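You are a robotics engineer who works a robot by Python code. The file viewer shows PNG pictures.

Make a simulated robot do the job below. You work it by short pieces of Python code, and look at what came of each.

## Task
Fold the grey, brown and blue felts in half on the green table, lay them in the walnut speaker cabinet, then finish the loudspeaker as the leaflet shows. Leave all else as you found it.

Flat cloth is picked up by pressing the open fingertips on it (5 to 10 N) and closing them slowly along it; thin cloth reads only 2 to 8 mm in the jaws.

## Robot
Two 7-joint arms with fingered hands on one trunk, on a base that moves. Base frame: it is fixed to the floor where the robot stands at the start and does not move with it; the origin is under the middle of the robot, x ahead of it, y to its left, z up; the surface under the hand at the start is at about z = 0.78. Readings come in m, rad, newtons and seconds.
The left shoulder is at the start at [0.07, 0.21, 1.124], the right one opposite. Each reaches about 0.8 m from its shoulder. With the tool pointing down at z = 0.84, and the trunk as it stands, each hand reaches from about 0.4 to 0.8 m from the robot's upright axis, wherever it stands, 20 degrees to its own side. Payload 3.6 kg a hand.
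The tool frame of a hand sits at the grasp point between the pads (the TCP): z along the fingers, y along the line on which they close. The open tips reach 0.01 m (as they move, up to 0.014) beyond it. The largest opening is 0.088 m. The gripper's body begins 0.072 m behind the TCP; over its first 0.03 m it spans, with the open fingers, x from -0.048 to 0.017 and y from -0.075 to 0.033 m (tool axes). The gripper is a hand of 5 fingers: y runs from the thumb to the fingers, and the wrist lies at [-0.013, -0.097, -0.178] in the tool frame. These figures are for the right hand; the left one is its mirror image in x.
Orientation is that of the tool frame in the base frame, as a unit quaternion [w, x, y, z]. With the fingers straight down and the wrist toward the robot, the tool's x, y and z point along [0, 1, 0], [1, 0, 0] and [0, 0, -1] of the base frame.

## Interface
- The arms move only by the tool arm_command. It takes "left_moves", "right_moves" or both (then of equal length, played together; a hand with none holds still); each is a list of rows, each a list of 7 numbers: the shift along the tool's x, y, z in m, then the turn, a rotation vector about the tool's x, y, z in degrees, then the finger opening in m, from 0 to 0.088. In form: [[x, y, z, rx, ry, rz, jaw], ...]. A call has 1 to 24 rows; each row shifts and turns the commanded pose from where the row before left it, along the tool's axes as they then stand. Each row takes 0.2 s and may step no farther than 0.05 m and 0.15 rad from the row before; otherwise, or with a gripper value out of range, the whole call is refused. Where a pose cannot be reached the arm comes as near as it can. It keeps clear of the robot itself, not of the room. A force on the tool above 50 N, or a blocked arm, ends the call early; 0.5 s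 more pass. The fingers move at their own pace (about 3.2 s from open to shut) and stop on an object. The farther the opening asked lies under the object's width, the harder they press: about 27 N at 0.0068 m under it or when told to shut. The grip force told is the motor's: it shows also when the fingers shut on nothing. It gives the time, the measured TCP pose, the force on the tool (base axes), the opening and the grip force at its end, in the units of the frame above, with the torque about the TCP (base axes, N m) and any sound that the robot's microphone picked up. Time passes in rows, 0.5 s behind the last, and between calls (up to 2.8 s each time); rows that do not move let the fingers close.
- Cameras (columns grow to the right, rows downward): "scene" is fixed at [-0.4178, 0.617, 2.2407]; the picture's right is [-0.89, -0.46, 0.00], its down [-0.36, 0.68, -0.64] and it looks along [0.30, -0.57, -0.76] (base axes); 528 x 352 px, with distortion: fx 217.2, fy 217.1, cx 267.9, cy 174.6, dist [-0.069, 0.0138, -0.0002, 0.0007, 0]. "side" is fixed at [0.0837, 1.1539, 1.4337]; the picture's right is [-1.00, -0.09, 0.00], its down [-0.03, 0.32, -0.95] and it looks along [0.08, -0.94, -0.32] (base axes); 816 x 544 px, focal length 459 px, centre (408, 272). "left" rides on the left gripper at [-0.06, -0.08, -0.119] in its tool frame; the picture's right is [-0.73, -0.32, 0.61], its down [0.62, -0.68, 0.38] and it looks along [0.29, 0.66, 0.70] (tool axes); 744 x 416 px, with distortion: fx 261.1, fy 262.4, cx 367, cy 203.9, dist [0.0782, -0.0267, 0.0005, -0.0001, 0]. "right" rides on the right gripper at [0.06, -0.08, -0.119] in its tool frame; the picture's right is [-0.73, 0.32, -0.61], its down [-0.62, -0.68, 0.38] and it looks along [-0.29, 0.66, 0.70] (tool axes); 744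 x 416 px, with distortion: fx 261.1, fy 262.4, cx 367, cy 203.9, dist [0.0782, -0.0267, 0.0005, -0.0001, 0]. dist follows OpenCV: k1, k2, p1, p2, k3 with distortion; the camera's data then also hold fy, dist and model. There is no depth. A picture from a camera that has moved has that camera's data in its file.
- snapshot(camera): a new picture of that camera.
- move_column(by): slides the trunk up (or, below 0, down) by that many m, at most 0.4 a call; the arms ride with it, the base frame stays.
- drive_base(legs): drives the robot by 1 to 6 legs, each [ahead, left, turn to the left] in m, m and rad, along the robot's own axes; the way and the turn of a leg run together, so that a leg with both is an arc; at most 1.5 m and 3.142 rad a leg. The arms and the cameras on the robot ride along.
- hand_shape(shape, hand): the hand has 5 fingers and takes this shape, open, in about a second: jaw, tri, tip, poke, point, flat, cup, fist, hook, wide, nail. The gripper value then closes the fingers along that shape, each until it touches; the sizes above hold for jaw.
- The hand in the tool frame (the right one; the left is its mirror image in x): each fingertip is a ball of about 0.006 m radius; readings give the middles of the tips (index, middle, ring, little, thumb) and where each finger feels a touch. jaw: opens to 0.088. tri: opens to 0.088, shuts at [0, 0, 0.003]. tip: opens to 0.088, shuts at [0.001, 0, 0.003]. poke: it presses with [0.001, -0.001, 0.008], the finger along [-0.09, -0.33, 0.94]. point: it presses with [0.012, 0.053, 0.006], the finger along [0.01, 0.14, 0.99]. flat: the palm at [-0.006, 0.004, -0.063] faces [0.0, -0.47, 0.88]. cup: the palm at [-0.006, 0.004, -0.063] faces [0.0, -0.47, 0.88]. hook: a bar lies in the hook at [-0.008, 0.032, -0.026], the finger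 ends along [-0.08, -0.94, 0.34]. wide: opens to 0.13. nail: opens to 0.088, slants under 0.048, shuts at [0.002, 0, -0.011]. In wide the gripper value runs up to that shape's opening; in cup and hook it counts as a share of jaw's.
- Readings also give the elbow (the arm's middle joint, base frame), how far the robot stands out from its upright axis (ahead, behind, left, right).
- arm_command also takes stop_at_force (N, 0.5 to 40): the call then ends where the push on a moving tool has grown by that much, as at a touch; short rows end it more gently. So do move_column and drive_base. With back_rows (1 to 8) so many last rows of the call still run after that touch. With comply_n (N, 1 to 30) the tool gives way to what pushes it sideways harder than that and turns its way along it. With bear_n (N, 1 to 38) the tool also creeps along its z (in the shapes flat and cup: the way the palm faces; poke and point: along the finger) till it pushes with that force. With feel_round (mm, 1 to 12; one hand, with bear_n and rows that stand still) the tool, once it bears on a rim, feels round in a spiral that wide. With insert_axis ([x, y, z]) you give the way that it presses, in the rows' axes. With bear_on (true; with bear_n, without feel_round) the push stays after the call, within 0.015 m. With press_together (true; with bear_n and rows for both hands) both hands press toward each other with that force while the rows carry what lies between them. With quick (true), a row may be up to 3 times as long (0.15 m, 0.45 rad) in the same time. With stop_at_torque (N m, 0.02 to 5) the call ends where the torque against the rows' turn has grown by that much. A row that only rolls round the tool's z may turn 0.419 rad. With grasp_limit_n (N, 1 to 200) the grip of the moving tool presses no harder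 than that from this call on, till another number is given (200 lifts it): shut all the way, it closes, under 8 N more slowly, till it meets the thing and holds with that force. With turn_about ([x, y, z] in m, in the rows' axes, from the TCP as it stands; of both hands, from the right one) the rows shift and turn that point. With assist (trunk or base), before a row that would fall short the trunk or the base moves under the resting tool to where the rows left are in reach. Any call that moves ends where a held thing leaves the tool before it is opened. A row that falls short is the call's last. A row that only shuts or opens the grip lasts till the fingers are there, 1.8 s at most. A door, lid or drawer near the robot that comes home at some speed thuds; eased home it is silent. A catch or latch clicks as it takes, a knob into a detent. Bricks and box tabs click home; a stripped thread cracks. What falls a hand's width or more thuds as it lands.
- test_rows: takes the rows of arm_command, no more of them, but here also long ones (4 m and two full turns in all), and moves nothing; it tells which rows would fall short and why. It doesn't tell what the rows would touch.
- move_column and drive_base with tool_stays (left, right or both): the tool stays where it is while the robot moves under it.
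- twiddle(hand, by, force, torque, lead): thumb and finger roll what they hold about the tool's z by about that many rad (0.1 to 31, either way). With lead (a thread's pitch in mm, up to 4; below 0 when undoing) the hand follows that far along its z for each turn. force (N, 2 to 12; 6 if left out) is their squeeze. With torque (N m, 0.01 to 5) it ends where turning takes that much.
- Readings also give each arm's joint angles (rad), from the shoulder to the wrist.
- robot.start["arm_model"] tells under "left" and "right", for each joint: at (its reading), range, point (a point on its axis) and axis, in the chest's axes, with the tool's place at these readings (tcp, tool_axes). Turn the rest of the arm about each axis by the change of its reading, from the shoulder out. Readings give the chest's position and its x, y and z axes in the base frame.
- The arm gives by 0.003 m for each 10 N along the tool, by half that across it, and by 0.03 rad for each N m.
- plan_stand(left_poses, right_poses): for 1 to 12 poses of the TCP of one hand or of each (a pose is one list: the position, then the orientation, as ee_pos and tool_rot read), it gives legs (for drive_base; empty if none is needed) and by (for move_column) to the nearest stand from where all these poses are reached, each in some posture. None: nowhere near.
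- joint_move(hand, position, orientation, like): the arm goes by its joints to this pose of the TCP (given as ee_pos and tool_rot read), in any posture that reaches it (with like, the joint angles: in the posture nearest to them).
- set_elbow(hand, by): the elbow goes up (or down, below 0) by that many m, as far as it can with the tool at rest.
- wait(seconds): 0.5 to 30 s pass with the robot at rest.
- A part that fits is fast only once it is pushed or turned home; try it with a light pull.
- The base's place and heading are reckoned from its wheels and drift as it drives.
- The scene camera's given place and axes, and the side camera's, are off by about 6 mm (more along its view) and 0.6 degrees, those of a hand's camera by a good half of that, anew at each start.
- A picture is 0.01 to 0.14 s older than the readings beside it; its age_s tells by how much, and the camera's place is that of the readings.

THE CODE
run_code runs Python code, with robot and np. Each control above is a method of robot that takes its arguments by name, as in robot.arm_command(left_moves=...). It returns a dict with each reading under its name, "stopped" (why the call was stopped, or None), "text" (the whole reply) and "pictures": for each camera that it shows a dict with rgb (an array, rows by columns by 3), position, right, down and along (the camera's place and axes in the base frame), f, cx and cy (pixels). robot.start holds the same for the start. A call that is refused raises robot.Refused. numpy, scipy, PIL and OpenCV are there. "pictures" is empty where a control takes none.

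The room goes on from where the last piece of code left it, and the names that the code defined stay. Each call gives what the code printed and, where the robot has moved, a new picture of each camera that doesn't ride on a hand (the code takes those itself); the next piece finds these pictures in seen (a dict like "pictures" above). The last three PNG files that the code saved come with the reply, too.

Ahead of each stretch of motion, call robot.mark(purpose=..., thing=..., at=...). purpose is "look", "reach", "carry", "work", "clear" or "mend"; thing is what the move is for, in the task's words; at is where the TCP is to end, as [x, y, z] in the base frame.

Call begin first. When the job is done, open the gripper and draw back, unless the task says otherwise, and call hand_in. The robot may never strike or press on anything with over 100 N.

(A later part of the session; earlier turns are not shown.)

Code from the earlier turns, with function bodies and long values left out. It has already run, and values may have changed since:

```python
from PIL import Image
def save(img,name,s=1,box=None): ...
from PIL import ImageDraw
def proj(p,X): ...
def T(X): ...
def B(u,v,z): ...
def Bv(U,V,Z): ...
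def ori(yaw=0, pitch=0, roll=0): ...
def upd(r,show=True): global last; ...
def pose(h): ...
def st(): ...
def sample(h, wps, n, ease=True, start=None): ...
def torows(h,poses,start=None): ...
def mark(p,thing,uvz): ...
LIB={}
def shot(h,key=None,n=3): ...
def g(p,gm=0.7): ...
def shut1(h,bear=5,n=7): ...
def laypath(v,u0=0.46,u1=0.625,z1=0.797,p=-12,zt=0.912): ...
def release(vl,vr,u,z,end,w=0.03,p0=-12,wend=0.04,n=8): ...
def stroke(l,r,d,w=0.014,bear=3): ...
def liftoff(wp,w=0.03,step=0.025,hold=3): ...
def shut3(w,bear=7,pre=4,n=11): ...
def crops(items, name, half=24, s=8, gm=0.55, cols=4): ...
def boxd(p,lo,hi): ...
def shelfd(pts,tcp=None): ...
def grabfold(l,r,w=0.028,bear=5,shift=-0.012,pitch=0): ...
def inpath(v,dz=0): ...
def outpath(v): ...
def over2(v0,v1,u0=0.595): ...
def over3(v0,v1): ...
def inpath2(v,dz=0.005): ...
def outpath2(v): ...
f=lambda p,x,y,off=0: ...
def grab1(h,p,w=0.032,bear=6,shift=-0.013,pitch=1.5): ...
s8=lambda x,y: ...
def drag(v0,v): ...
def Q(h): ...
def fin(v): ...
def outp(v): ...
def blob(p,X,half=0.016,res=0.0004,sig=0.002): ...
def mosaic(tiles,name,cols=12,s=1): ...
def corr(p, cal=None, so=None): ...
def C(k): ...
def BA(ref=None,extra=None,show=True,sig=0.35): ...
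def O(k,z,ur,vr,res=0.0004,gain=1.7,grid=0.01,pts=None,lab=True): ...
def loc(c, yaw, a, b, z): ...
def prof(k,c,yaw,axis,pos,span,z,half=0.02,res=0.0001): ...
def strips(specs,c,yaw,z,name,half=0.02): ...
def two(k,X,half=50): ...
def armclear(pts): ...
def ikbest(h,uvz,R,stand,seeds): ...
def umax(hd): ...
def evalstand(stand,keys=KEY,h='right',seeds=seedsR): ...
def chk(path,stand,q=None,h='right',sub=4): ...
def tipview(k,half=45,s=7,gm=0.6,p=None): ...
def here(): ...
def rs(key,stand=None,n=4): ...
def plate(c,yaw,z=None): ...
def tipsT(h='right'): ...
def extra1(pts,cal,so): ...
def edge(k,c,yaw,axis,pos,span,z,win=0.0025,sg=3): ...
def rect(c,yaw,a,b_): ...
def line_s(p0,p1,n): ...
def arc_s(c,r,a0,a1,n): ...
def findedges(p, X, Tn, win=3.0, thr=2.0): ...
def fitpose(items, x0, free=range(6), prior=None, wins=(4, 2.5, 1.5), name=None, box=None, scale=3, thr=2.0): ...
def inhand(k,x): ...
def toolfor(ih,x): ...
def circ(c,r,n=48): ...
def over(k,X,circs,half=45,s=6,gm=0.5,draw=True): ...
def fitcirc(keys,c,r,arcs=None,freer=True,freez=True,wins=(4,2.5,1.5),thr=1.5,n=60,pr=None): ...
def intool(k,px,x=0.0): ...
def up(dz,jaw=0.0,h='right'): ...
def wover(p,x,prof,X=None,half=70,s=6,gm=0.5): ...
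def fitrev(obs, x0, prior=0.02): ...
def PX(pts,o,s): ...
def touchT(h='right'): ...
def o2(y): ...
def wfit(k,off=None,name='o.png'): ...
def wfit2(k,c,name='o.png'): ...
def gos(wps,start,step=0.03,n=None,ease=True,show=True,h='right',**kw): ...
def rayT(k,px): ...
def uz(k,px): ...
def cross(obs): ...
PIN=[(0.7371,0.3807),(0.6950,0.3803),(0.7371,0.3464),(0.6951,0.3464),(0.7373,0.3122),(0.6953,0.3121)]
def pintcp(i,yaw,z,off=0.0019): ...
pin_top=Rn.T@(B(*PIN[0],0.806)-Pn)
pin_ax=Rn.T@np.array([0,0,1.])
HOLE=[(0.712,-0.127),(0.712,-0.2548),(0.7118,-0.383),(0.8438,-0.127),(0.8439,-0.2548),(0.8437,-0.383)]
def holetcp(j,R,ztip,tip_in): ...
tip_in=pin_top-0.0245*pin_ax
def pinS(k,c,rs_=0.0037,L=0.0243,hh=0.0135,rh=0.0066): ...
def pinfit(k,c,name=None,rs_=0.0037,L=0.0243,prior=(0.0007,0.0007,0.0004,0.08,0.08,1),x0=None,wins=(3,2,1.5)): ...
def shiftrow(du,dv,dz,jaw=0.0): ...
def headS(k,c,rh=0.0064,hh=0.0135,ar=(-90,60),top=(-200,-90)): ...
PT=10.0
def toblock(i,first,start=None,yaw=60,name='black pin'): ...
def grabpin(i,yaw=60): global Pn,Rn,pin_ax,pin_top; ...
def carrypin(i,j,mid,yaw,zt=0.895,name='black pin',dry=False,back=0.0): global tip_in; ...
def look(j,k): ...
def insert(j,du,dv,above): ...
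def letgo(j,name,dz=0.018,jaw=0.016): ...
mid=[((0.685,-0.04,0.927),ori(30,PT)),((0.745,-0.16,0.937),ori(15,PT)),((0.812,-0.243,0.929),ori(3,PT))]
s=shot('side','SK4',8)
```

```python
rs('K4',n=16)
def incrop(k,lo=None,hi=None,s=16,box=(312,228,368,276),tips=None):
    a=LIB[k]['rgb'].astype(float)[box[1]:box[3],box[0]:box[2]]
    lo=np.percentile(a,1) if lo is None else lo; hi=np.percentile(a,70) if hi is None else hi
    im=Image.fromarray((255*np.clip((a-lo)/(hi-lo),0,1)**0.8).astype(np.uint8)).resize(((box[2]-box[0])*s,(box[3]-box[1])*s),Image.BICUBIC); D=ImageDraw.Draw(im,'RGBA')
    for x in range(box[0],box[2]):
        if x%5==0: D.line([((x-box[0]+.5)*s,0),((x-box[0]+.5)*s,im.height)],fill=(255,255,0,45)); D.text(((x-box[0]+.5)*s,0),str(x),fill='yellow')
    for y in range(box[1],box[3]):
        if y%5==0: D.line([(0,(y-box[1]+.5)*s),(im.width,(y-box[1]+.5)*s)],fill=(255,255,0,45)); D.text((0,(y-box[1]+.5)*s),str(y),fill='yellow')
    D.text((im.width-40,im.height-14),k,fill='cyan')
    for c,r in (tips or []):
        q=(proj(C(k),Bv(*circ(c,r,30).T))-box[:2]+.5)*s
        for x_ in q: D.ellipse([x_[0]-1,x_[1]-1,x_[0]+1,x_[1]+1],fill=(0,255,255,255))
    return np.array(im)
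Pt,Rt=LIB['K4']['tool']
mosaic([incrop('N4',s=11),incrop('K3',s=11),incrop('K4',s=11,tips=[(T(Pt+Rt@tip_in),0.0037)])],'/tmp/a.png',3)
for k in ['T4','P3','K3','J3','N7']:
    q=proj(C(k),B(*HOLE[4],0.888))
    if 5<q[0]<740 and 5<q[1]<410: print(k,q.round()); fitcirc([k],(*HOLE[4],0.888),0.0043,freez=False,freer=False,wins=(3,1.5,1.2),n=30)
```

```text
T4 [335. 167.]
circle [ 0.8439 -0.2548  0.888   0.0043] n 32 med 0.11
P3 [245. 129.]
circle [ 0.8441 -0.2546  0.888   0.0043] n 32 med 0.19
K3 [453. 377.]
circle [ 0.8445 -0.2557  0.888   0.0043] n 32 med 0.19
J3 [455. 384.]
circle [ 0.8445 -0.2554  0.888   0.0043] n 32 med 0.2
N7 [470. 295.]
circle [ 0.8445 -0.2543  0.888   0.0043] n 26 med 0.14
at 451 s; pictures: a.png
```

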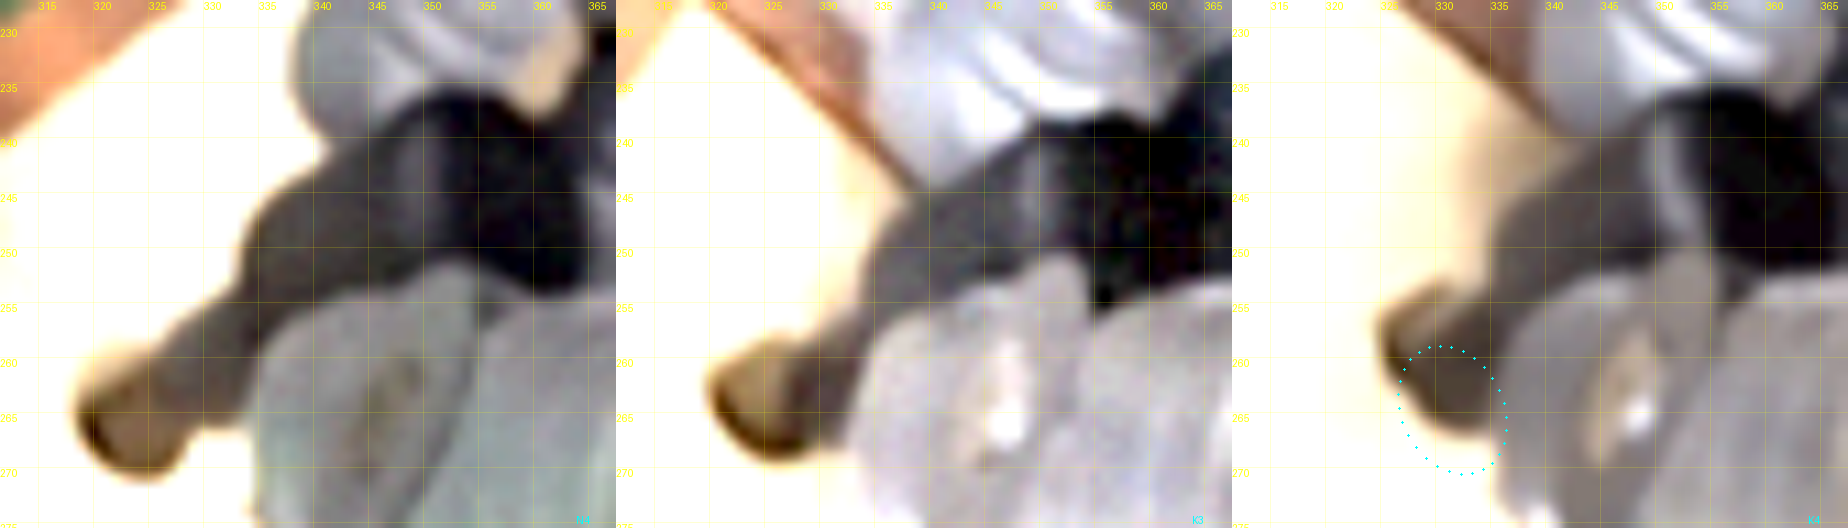

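```python
HOLE[4]=(0.8443,-0.255)
def insert(j,du,dv,above):
    a=above-0.0018
    rows=[shiftrow(du*0.55,dv*0.55,-a*0.5),shiftrow(du*0.45,dv*0.45,-a*0.4),up(-0.1*a-0.0005),up(-0.002)]+[up(-0.003)]*4
    r=upd(robot.arm_command(right_moves=rows,stop_at_force=4)); print(touchT())
    k=f'I{j}'; rs(k)
    Image.fromarray(over(k,T(LIB[k]['tool'][0])-[0,0,0.012],[((*HOLE[j],0.888),0.0064),((*HOLE[j],0.9015),0.0064)],half=34,s=12,gm=0.45)).save('/tmp/a.png')
insert(4,0.0063,0.0001,0.0062)
```

```text
t 453.4 stopped None base [0.0876 0.0825 1.0486] 49.79
  left [0.2306 0.4797 0.9227] [49.2  0.1  0.1] F [-0.1  0.4 -0.3] w 0.0474 gf 0.0 elb [-0.09  0.54  1.18]
  right [ 0.8412 -0.2549  0.9011] [ 0.2  9.9 -0.1] F [-0.9 -0.5  4. ] w 0.005 gf 13.9 elb [ 0.42 -0.28  1.06]
  | right_touch: [[0.0055, 0.0067, 0.0029], [-0.0047, 0.0056, 0.0022], -, -, [-0.0002, -0.0058, 0.0048]]
  | right joints allow a turn about the tool's z of: [1.222, -1.047]
[[0.8483, -0.2494, 0.8994], [0.8472, -0.2596, 0.8999], None, None, [0.8364, -0.2552, 0.8954]]
at 453 s; pictures: scene, side, a.png
```

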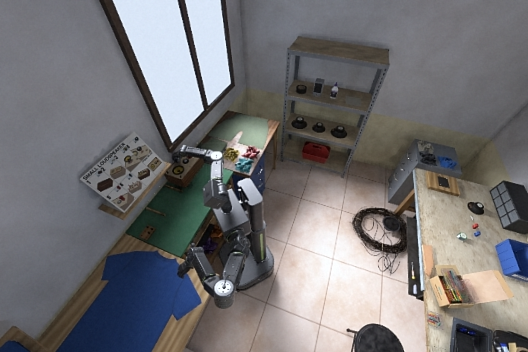

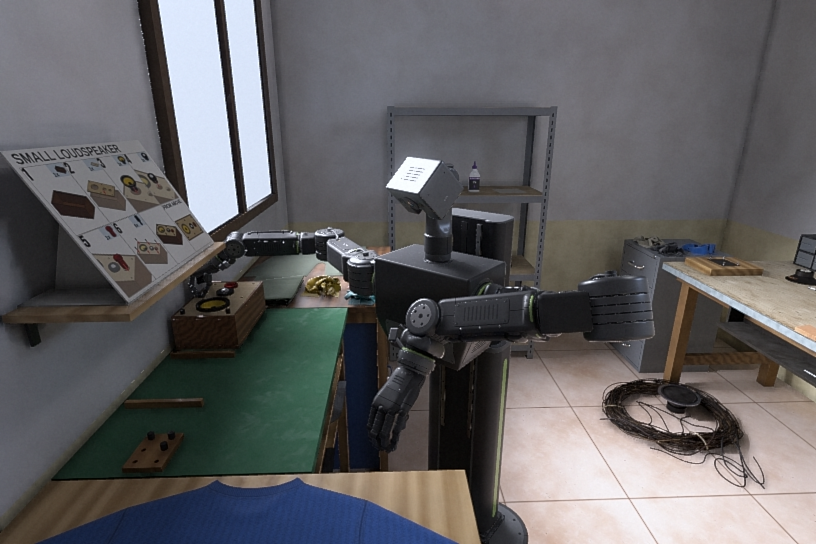

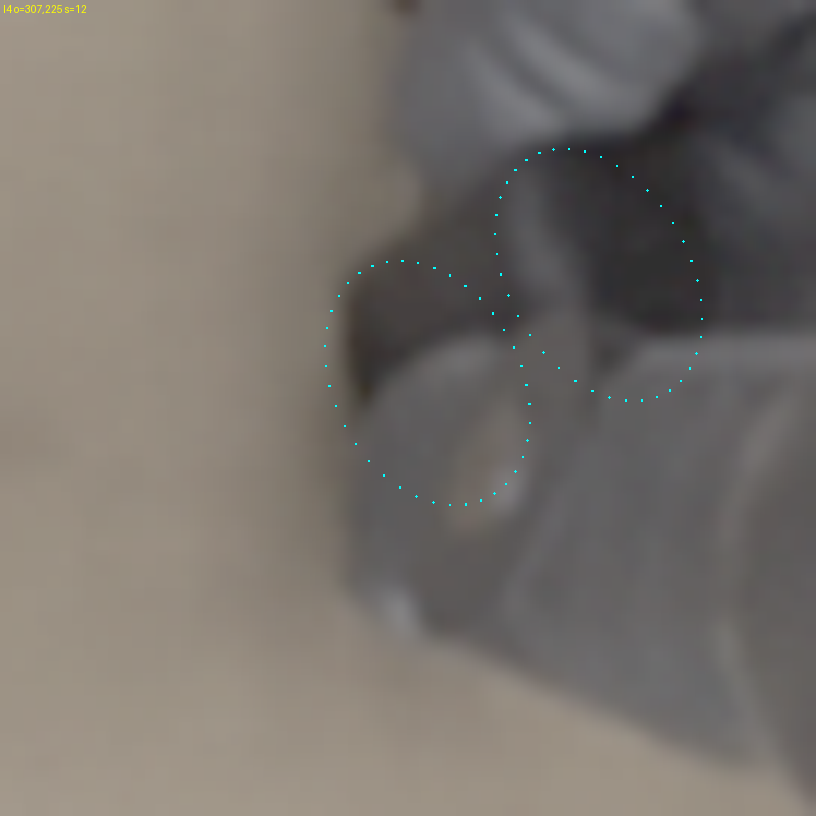

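```python
letgo(4,'third black pin',dz=0.0165)
```

```text
t 455.4 stopped None base [0.0876 0.0825 1.0485] 49.79
  left [0.2311 0.4797 0.9226] [49.3 -0.   0.1] F [-0.5 -0.3 -0.4] w 0.0474 gf 0.1 elb [-0.09  0.54  1.18]
  right [ 0.8418 -0.2548  0.9153] [ 0.3  9.7 -0.3] F [-0.3  0.1  0.4] w 0.0141 gf 0.1 elb [ 0.42 -0.28  1.06]
  | right joints allow a turn about the tool's z of: [1.222, -1.047]
pose [ 0.8442 -0.2539  0.9024] [0. 0. 0.] sd mm [0.33 0.16 0.41] [0. 0. 0.] n 50 med px 0.1
at 455 s; pictures: scene, side, a.png
```

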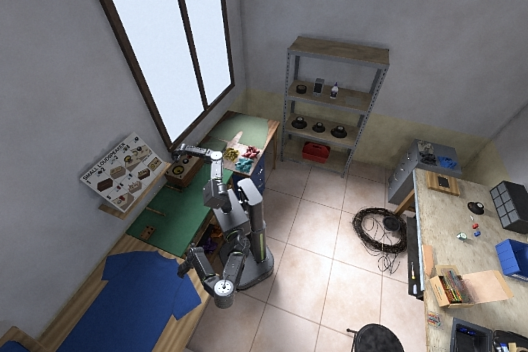

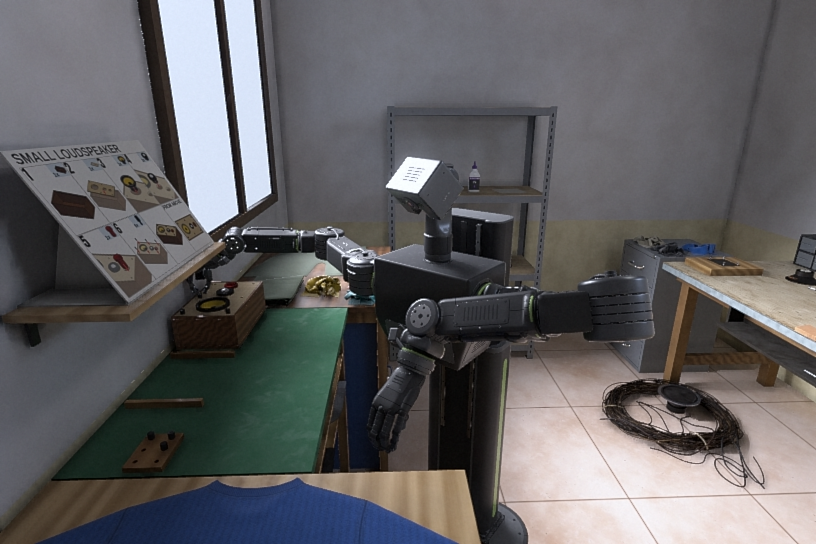

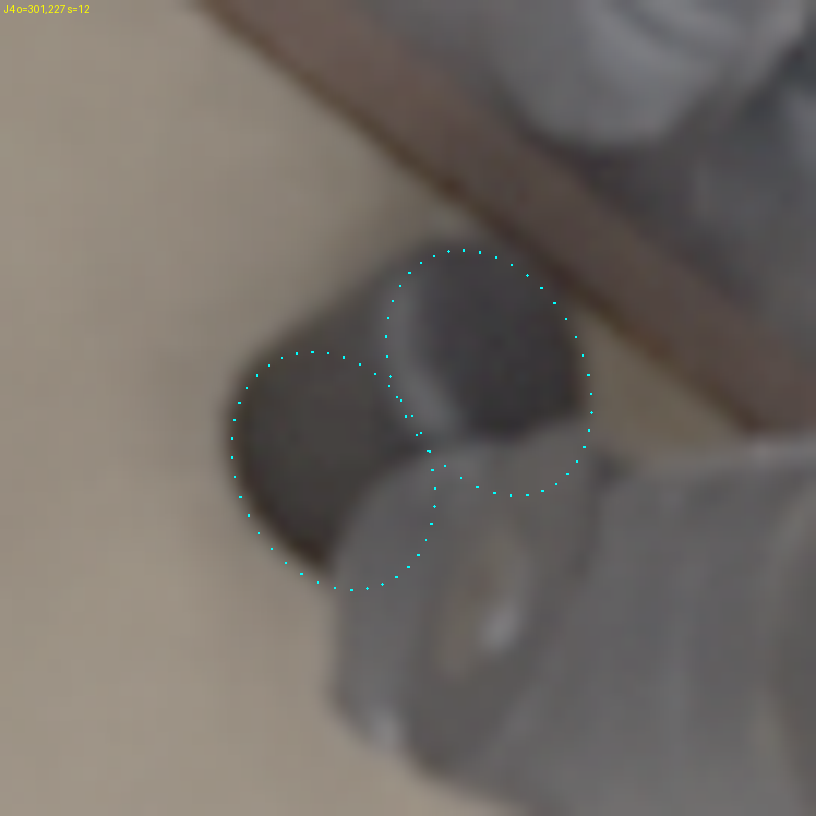

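```python
x=toblock(3,[((0.824,-0.251,0.921),ori(1,PT)),((0.79,-0.22,0.93),ori(6,PT)),((0.742,-0.145,0.931),ori(16,PT)),((0.69,-0.04,0.92),ori(30,PT))],name='fourth black pin')
```

```text
t 460.3 stopped None base [0.0877 0.0825 1.0495] 49.79
  left [0.2307 0.4805 0.9222] [49.3 -0.   0.1] F [-0.2  0.   0. ] w 0.0474 gf 0.1 elb [-0.09  0.54  1.18]
  right [0.6967 0.3462 0.8255] [59.8 10.2 -0.2] F [0.  0.2 0.7] w 0.0194 gf 0.0 elb [ 0.59 -0.06  1.03]
  | right joints allow a turn about the tool's z of: [2.094, -1.571]
pose [0.695  0.3462 0.806 ] [0. 0. 0.] sd mm [0.07 0.06 0.  ] [0. 0. 0.] n 48 med px 0.11
was (0.6951, 0.3464) now [0.695  0.3462]
at 460 s; pictures: scene, side, a.png
```

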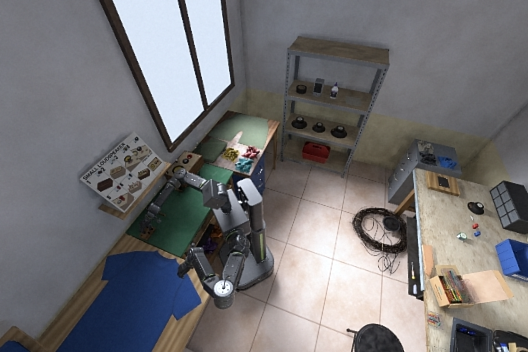

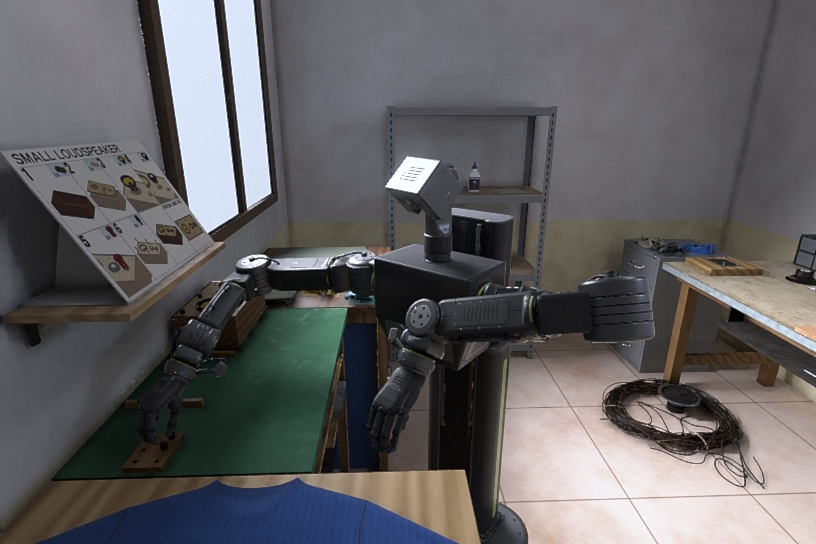

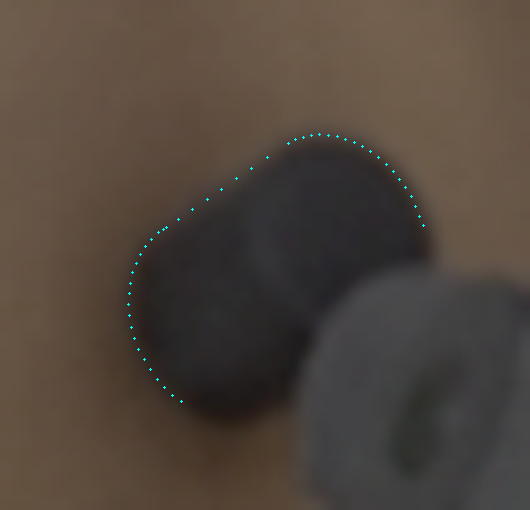

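```python
PIN[3]=(0.695,0.3463)
grabpin(3)
HOLE[5]=(0.8439,-0.383)
def carrypin(i,j,mid,yaw,zt=0.895,name='black pin',dry=False,off=(0,0)):
    global tip_in
    tip_in=pin_top-0.0243*pin_ax; R1=ori(yaw,PT); X1=np.array(holetcp(j,R1,zt,tip_in))+[off[0],off[1],0]
    X0=T(pose('right')[0]); R0=pose('right')[1]
    path=[((X0[0],X0[1],X0[2]+0.022),R0),((X0[0]-0.004,X0[1]-0.035,0.846),ori(59,PT)),((0.682,0.19,0.868),ori(53,PT)),((0.668,0.06,0.90),ori(42,PT))]+mid+[(tuple(X1),R1)]
    if dry: return chk(path,here())
    mark('carry',name,holetcp(j,R1,0.8772,tip_in))
    L=sample('right',[(X,R,0.0) for X,R in path[1:]],None); n=min(21,int(np.ceil(L/0.032)))
    s0=(B(*path[0][0]),R0)
    rows=[up(0.005),up(0.007),up(0.010)]+torows('right',sample('right',[(X,R,0.0) for X,R in path[1:]],n,L/n<0.038,start=s0),start=s0)
    r=upd(robot.arm_command(right_moves=rows)); print(touchT())
    return look(j,f'K{j}')
mid=[((0.685,-0.04,0.927),ori(30,PT)),((0.735,-0.17,0.938),ori(14,PT)),((0.795,-0.31,0.936),ori(-2,PT)),((0.824,-0.355,0.925),ori(-7,PT))]
q=carrypin(3,5,mid,-8,zt=0.8945,off=(-0.007,0.010),dry=True)
```

```text
t 463.3 stopped None base [0.0877 0.0825 1.0495] 49.79
  left [0.2306 0.4801 0.9224] [49.2 -0.   0.1] F [-0.1  0.  -0.1] w 0.0474 gf 0.0 elb [-0.09  0.54  1.18]
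  right [0.6939 0.3447 0.8054] [60.2  9.9  0.1] F [-0.4  0.3  1.1] w 0.0077 gf 11.3 elb [ 0.59 -0.06  1.02]
  | left_mean force: [-0.16, -0.09, -0.04]
  | right_mean force: [-0.32, 0.3, 1.15]
  | right_touch: [[0.0042, 0.0046, 0.0025], [-0.0048, 0.0052, 0.0031], -, -, [-0.0002, -0.006, 0.0027]]
  | right joints allow a turn about the tool's z of: [2.269, -0.175]
[[0.0066, 0.0076, 0.0025], [-0.0083, 0.007, 0.0031], [-0.0201, -0.0062, -0.0517], [-0.0298, -0.0062, -0.0569], [-0.0001, -0.01, 0.0018]]
[[0.6927, 0.3511, 0.8037], [0.7009, 0.3472, 0.8032], None, None, [0.6914, 0.3399, 0.8017]]
[-0.0001  0.002  -0.0003]
[0.694 0.345 0.827] err 0.0 q [ 1.46  1.14 -1.64  1.76  0.99 -0.72  0.71] elb [ 0.59 -0.06  1.03] shelf 0.104
[0.69  0.31  0.846] err 0.1 q [ 1.49  1.26 -1.63  1.88  1.01 -0.76  0.71] elb [ 0.59 -0.09  1.04] shelf 0.1
[0.682 0.19  0.868] err 0.0 q [ 1.52  1.65 -1.61  2.15  1.07 -0.78  0.65] elb [ 0.53 -0.2   1.05] shelf 0.093
[0.668 0.06  0.9  ] err 0.0 q [ 1.55  2.09 -1.53  2.32  1.24 -0.83  0.5 ] elb [ 0.42 -0.28  1.05] shelf 0.1
[ 0.685 -0.04   0.927] err 0.0 q [ 1.56  2.31 -1.44  2.24  1.39 -0.88  0.36] elb [ 0.36 -0.3   1.05] shelf 0.078
[ 0.735 -0.17   0.938] err 0.0 q [ 1.56  2.37 -1.42  1.92  1.46 -0.9   0.23] elb [ 0.34 -0.31  1.06] shelf 0.126
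[ 0.795 -0.31   0.936] err 0.0 q [ 1.56  2.24 -1.43  1.4   1.49 -0.89  0.08] elb [ 0.38 -0.3   1.06] cab 0.168
[ 0.824 -0.355  0.925] err 0.0 q [ 1.58  2.12 -1.45  1.12  1.52 -0.87 -0.02] elb [ 0.41 -0.28  1.05] wall 0.146
[ 0.835 -0.373  0.918] err 0.0 q [ 1.61  2.06 -1.47  0.97  1.56 -0.86 -0.11] elb [ 0.43 -0.28  1.05] wall 0.135
at 463 s; pictures: scene, side, a.png
```

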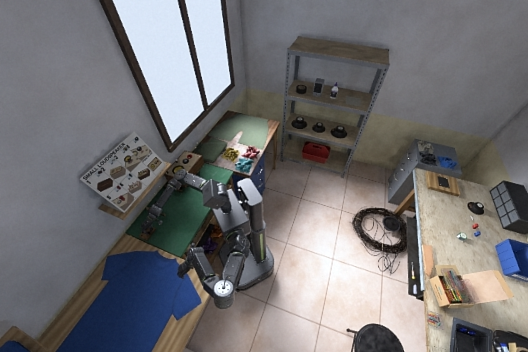

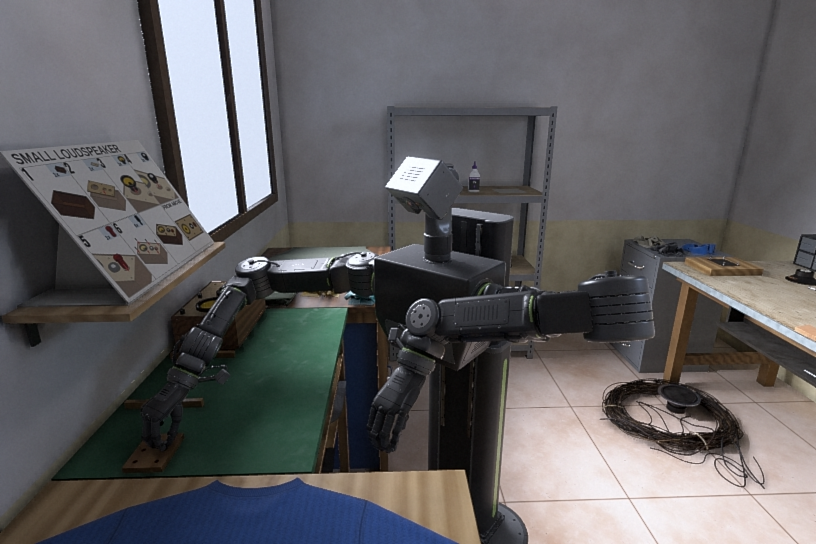

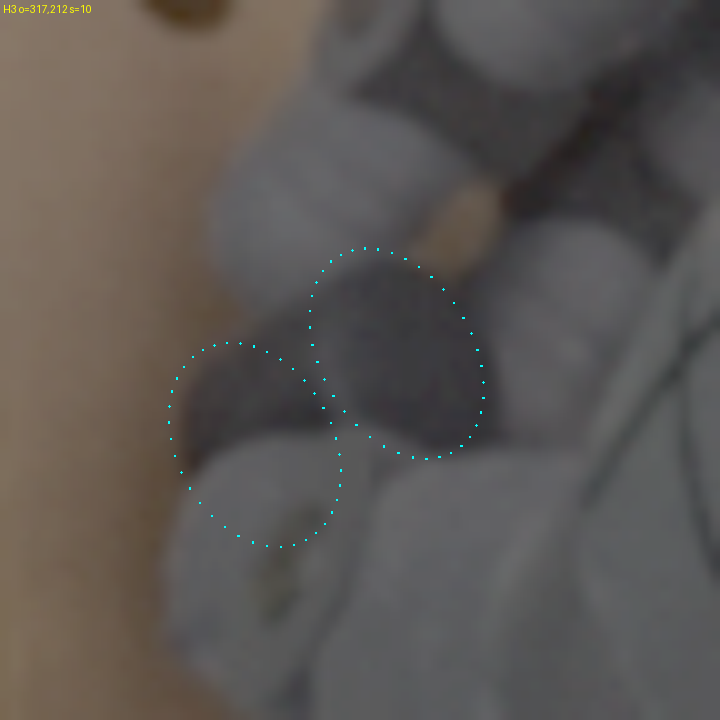

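```python
h,tip,ax=carrypin(3,5,mid,-8,zt=0.8945,name='fourth black pin',off=(-0.007,0.010))
mosaic([incrop('N4',s=11),incrop('K3',s=11),incrop('K5',s=11)],'/tmp/c.png',3)
```

```text
t 468.7 stopped None base [0.0877 0.0825 1.0494] 49.79
  left [0.2308 0.4797 0.9225] [49.2 -0.   0.1] F [ 0.2 -0.   0.2] w 0.0474 gf 0.0 elb [-0.1   0.54  1.18]
  right [ 0.8312 -0.3736  0.9162] [-8.1 10.   0.2] F [-0.4  0.5  0.4] w 0.0062 gf 14.6 elb [ 0.43 -0.28  1.05]
  | right_touch: [[0.0065, 0.0051, 0.0032], [-0.0044, 0.0046, 0.0043], -, -, [0.0003, -0.0058, 0.0014]]
  | right joints allow a turn about the tool's z of: [1.396, -0.524]
[[0.8376, -0.3679, 0.914], [0.8358, -0.3787, 0.9127], None, None, [0.8258, -0.3725, 0.9138]]
pose [ 0.8348 -0.3748  0.917 ] [4.33 0.43 0.  ] sd mm [0.48 0.33 0.43] [0.58 0.69 0.  ] n 54 med px 0.16
  tip [ 0.8347 -0.373   0.8928] in hand [ 0.001  -0.0008  0.0236] axis in hand [-0.071  0.191 -0.979]
circle [ 0.8441 -0.3846  0.888   0.0043] n 21 med 0.36
nominal tip [ 0.8331 -0.374   0.8925] shift needed [ 0.0095 -0.0116] tip above 0.0048
at 469 s; pictures: scene, side, b.png, a.png, c.png
```

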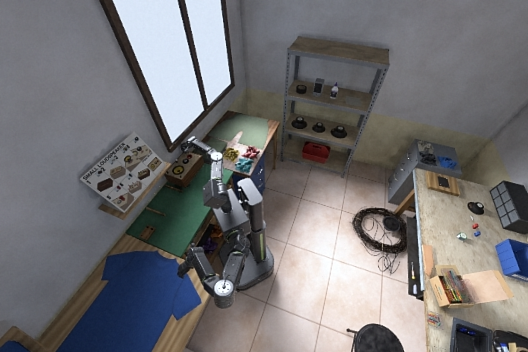

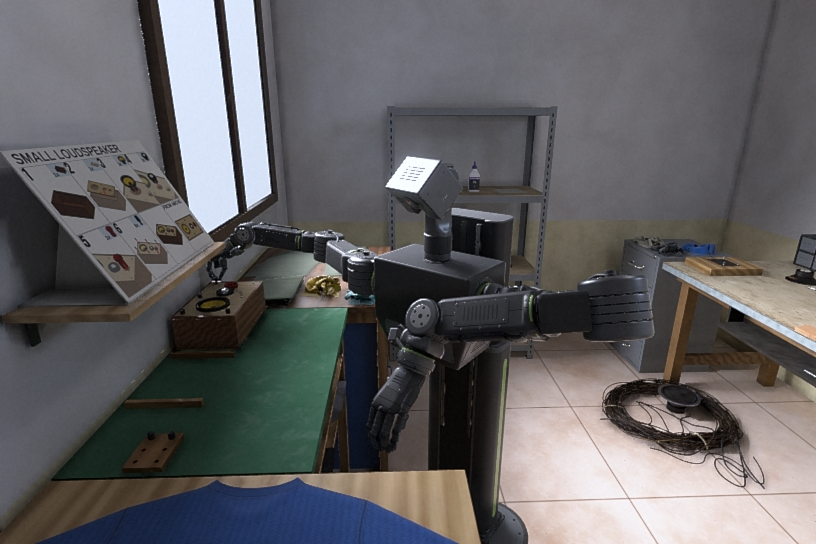

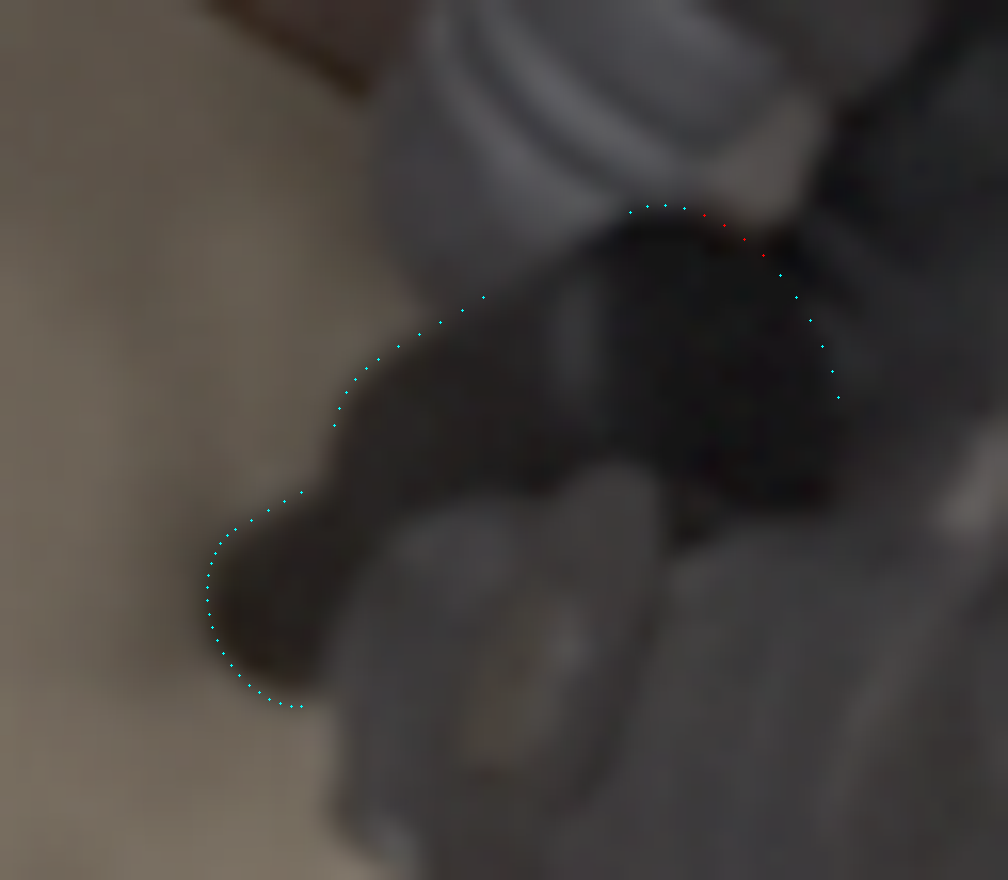

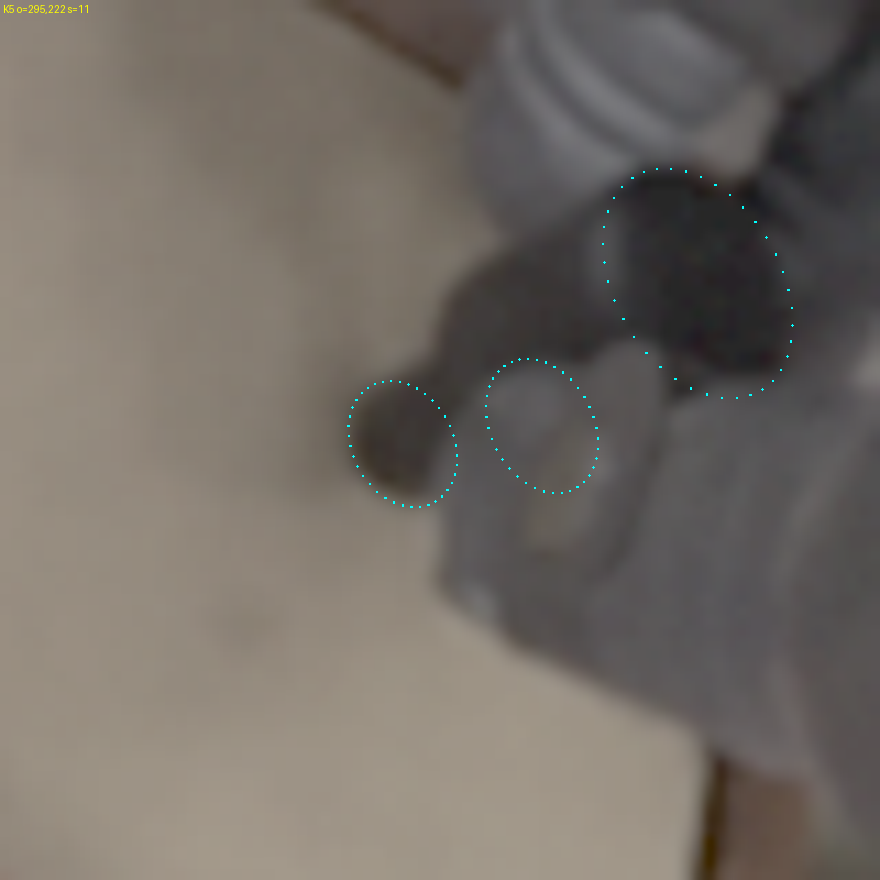

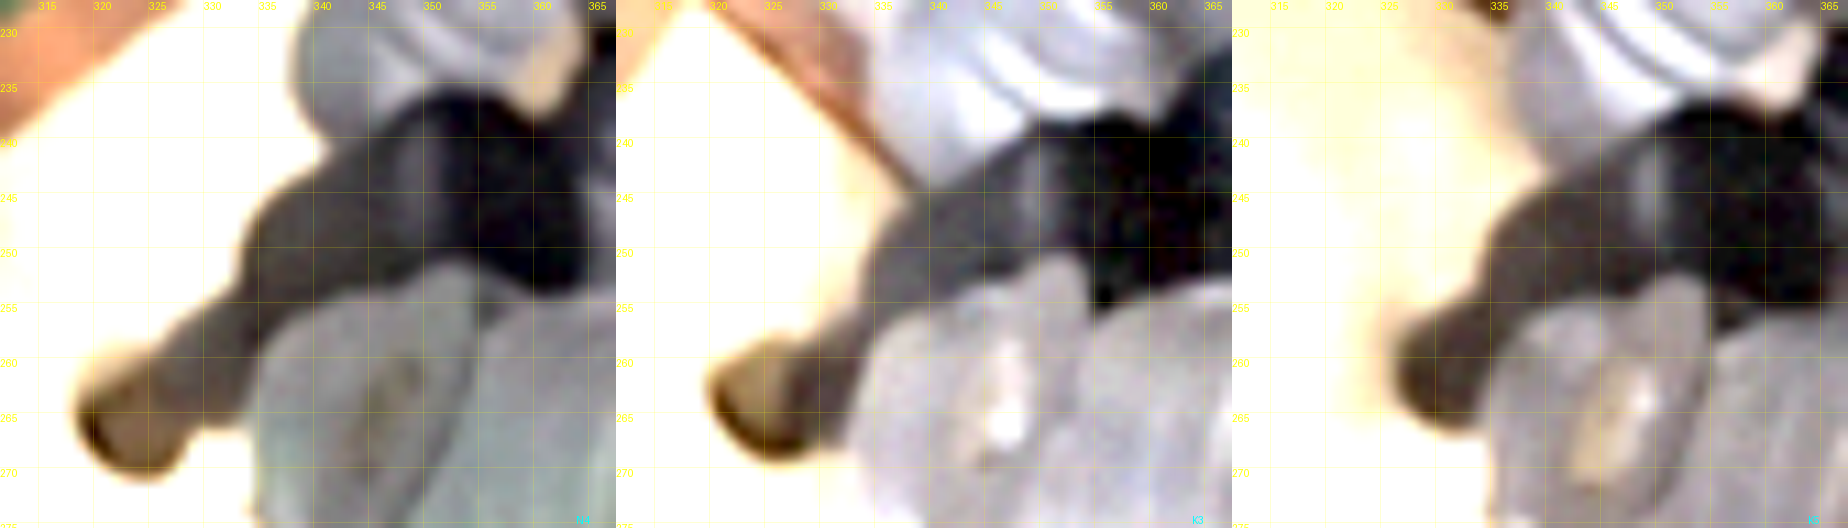

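```python
a=O('K5',0.888,(0.79,0.88),(-0.415,-0.325),0.00013,gain=1.6,grid=0.01,pts=[(0.8439,-0.383,0.0043),(0.8626,-0.35),(0.80,-0.4005)])
b=O('P6',0.888,(0.79,0.88),(-0.415,-0.325),0.00013,gain=1.6,grid=0.01,pts=[(0.8439,-0.383,0.0043),(0.8626,-0.35),(0.80,-0.4005)])
c=O('K4',0.888,(0.79,0.88),(-0.415,-0.325),0.00013,gain=1.6,grid=0.01,pts=[(0.8439,-0.383,0.0043),(0.8626,-0.35),(0.80,-0.4005)])
mosaic([a,b,c],'/tmp/a.png',3)
for k in ['K5']:
    print(proj(C(k),B(0.8443,-0.255,0.9)))
    x=fitpose([(C(k),headS(k,(*HOLE[4],0.9),ar=(-90,60)))],np.r_[HOLE[4],0.9022,0,0,0],free=[0,1],wins=(3,2,1.5),thr=1)
    x=fitcirc([k],(0.7785,-0.353,0.897),0.0231,arcs=[(-60,60)],freez=False,freer=False)
```

```text
[126.7139 119.4651]
pose [ 0.844  -0.2543  0.9022] [0. 0. 0.] sd mm [0.05 0.03 0.  ] [0. 0. 0.] n 46 med px 0.21
circle [ 0.7783 -0.3529  0.897   0.0231] n 57 med 0.18
at 469 s; pictures: none, as the robot has not moved
```

View /tmp/a.png

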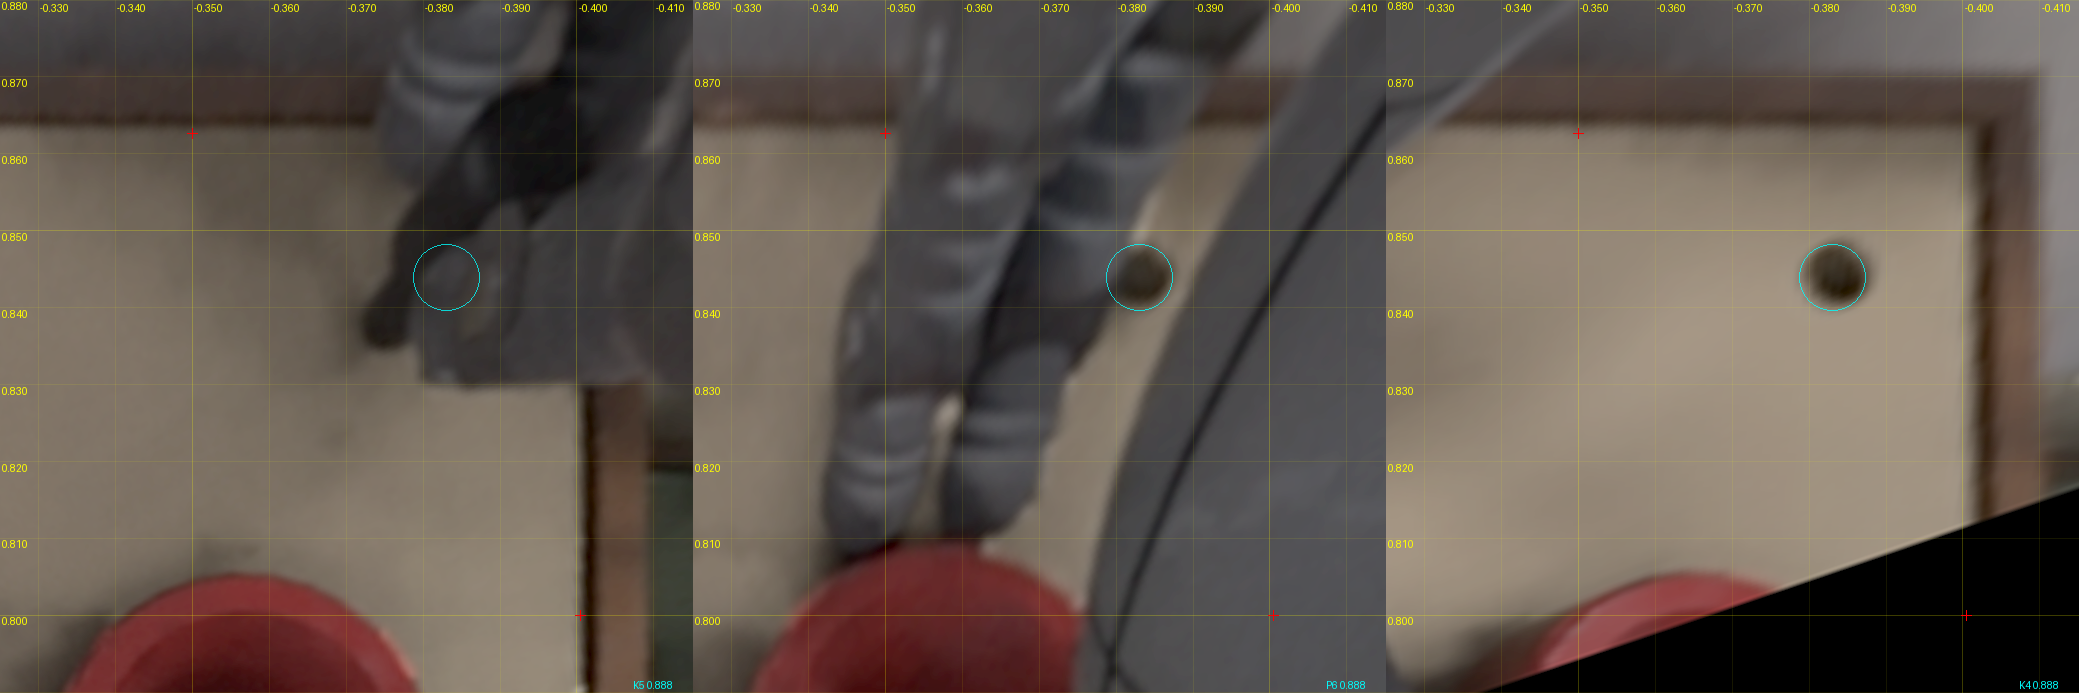

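```python
HOLE[5]=(0.844,-0.3827)
insert(5,0.0095,-0.0093,0.0046)
```

```text
t 471.2 stopped stopped in row 8 (right hand): the force on the tool changed by as much as was asked; the commanded pose now lies on the row's line, as far along as the tool got base [0.0877 0.0825 1.0494] 49.79
  left [0.2309 0.4794 0.9225] [49.2  0.   0.3] F [-0.1 -0.2 -0.4] w 0.0474 gf 0.0 elb [-0.09  0.54  1.18]
  right [ 0.8416 -0.3833  0.9008] [-8.1 10.1  0.1] F [-1.6  0.5  2.2] w 0.0058 gf 13.9 elb [ 0.44 -0.27  1.04]
  | right_touch: [[0.0063, 0.0049, 0.0029], [-0.0042, 0.0046, 0.0042], -, -, [0.0021, -0.0074, 0.002]]
  | right joints allow a turn about the tool's z of: [1.396, -0.349]
  | stopped in row 8 (right hand): the force on the tool changed by as much as was asked; the commanded pose now lies on the row's line, as far along as the tool got
[[0.8477, -0.3778, 0.8988], [0.8462, -0.3882, 0.8975], None, None, [0.835, -0.3802, 0.8975]]
at 471 s; pictures: scene, side, a.png
```

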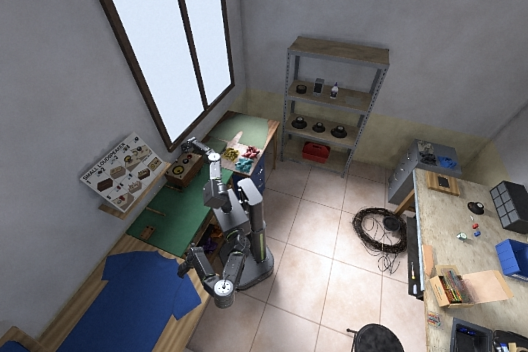

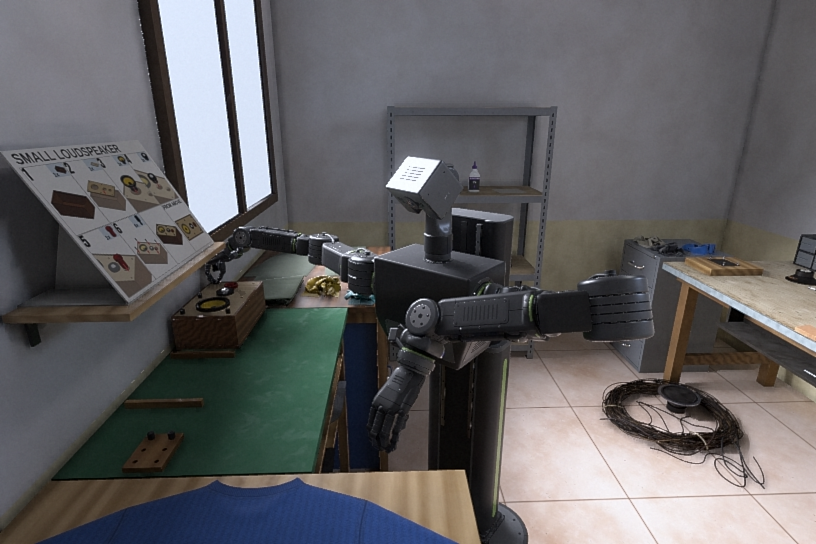

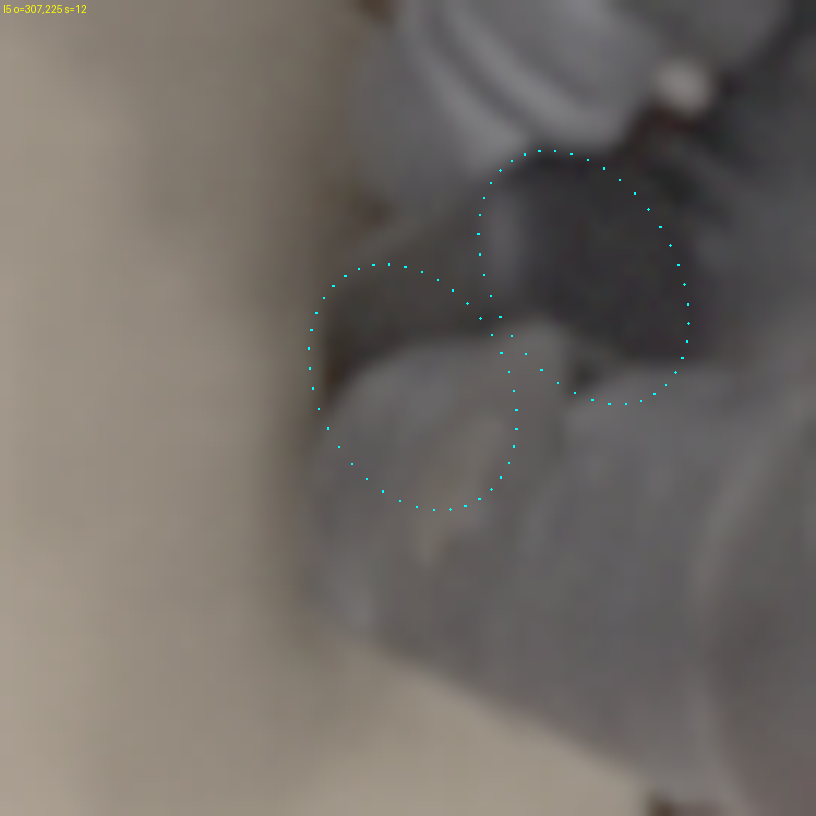

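```python
letgo(5,'fourth black pin',dz=0.015)
```

```text
t 473.3 stopped None base [0.0876 0.0825 1.0494] 49.79
  left [0.231  0.4796 0.9225] [49.3 -0.   0.1] F [-0.3  0.2 -0.6] w 0.0474 gf 0.1 elb [-0.09  0.54  1.18]
  right [ 0.8422 -0.383   0.9151] [-8.1 10.1  0.1] F [-0.2  0.8  0.7] w 0.0173 gf 0.1 elb [ 0.44 -0.27  1.05]
  | right joints allow a turn about the tool's z of: [1.396, -0.349]
pose [ 0.844  -0.382   0.9024] [0. 0. 0.] sd mm [0.32 0.21 0.44] [0. 0. 0.] n 50 med px 0.08
at 473 s; pictures: scene, side, a.png
```

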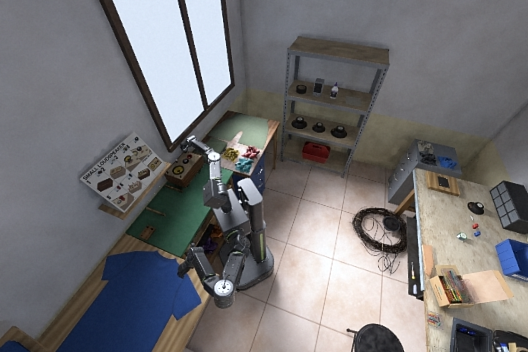

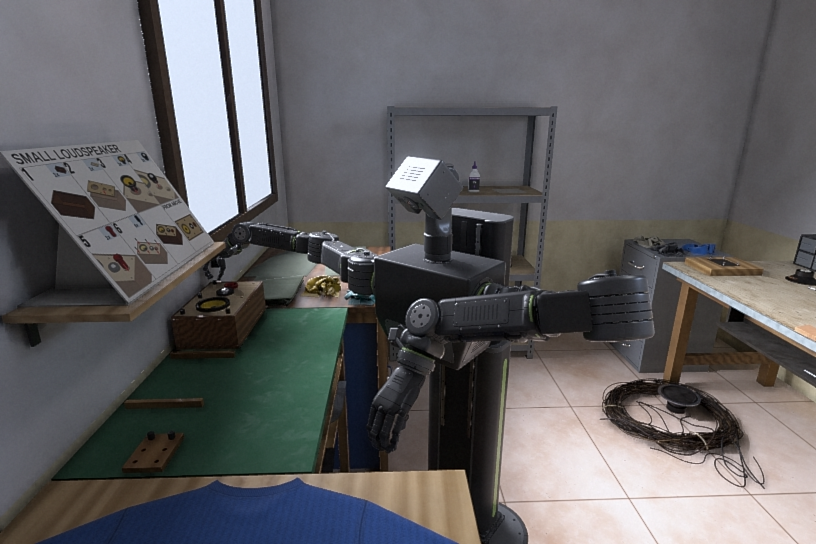

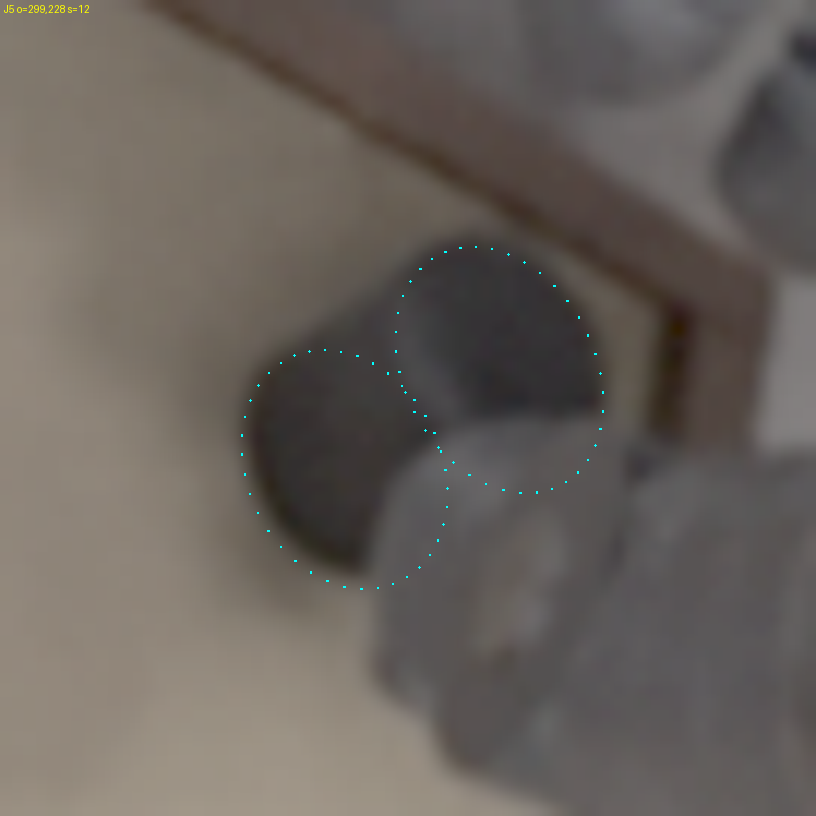

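```python
x=toblock(4,[((0.822,-0.37,0.921),ori(-7,PT)),((0.79,-0.305,0.931),ori(-1,PT)),((0.735,-0.165,0.932),ori(14,PT)),((0.688,-0.04,0.92),ori(30,PT))],name='fifth black pin')
```

```text
t 478.6 stopped None base [0.0877 0.0825 1.0498] 49.79
  left [0.2308 0.4804 0.9222] [49.2 -0.   0.1] F [-0.  -0.3 -0.6] w 0.0474 gf 0.1 elb [-0.09  0.54  1.18]
  right [0.7379 0.3112 0.8246] [59.9  9.9 -0.2] F [-0.2  0.2  1.5] w 0.0206 gf 0.0 elb [ 0.59 -0.08  1.03]
  | right joints allow a turn about the tool's z of: [2.269, -0.175]
pose [0.7372 0.3126 0.806 ] [0. 0. 0.] sd mm [0.07 0.05 0.  ] [0. 0. 0.] n 48 med px 0.1
was (0.7373, 0.3122) now [0.7372 0.3126]
at 479 s; pictures: scene, side, a.png
```

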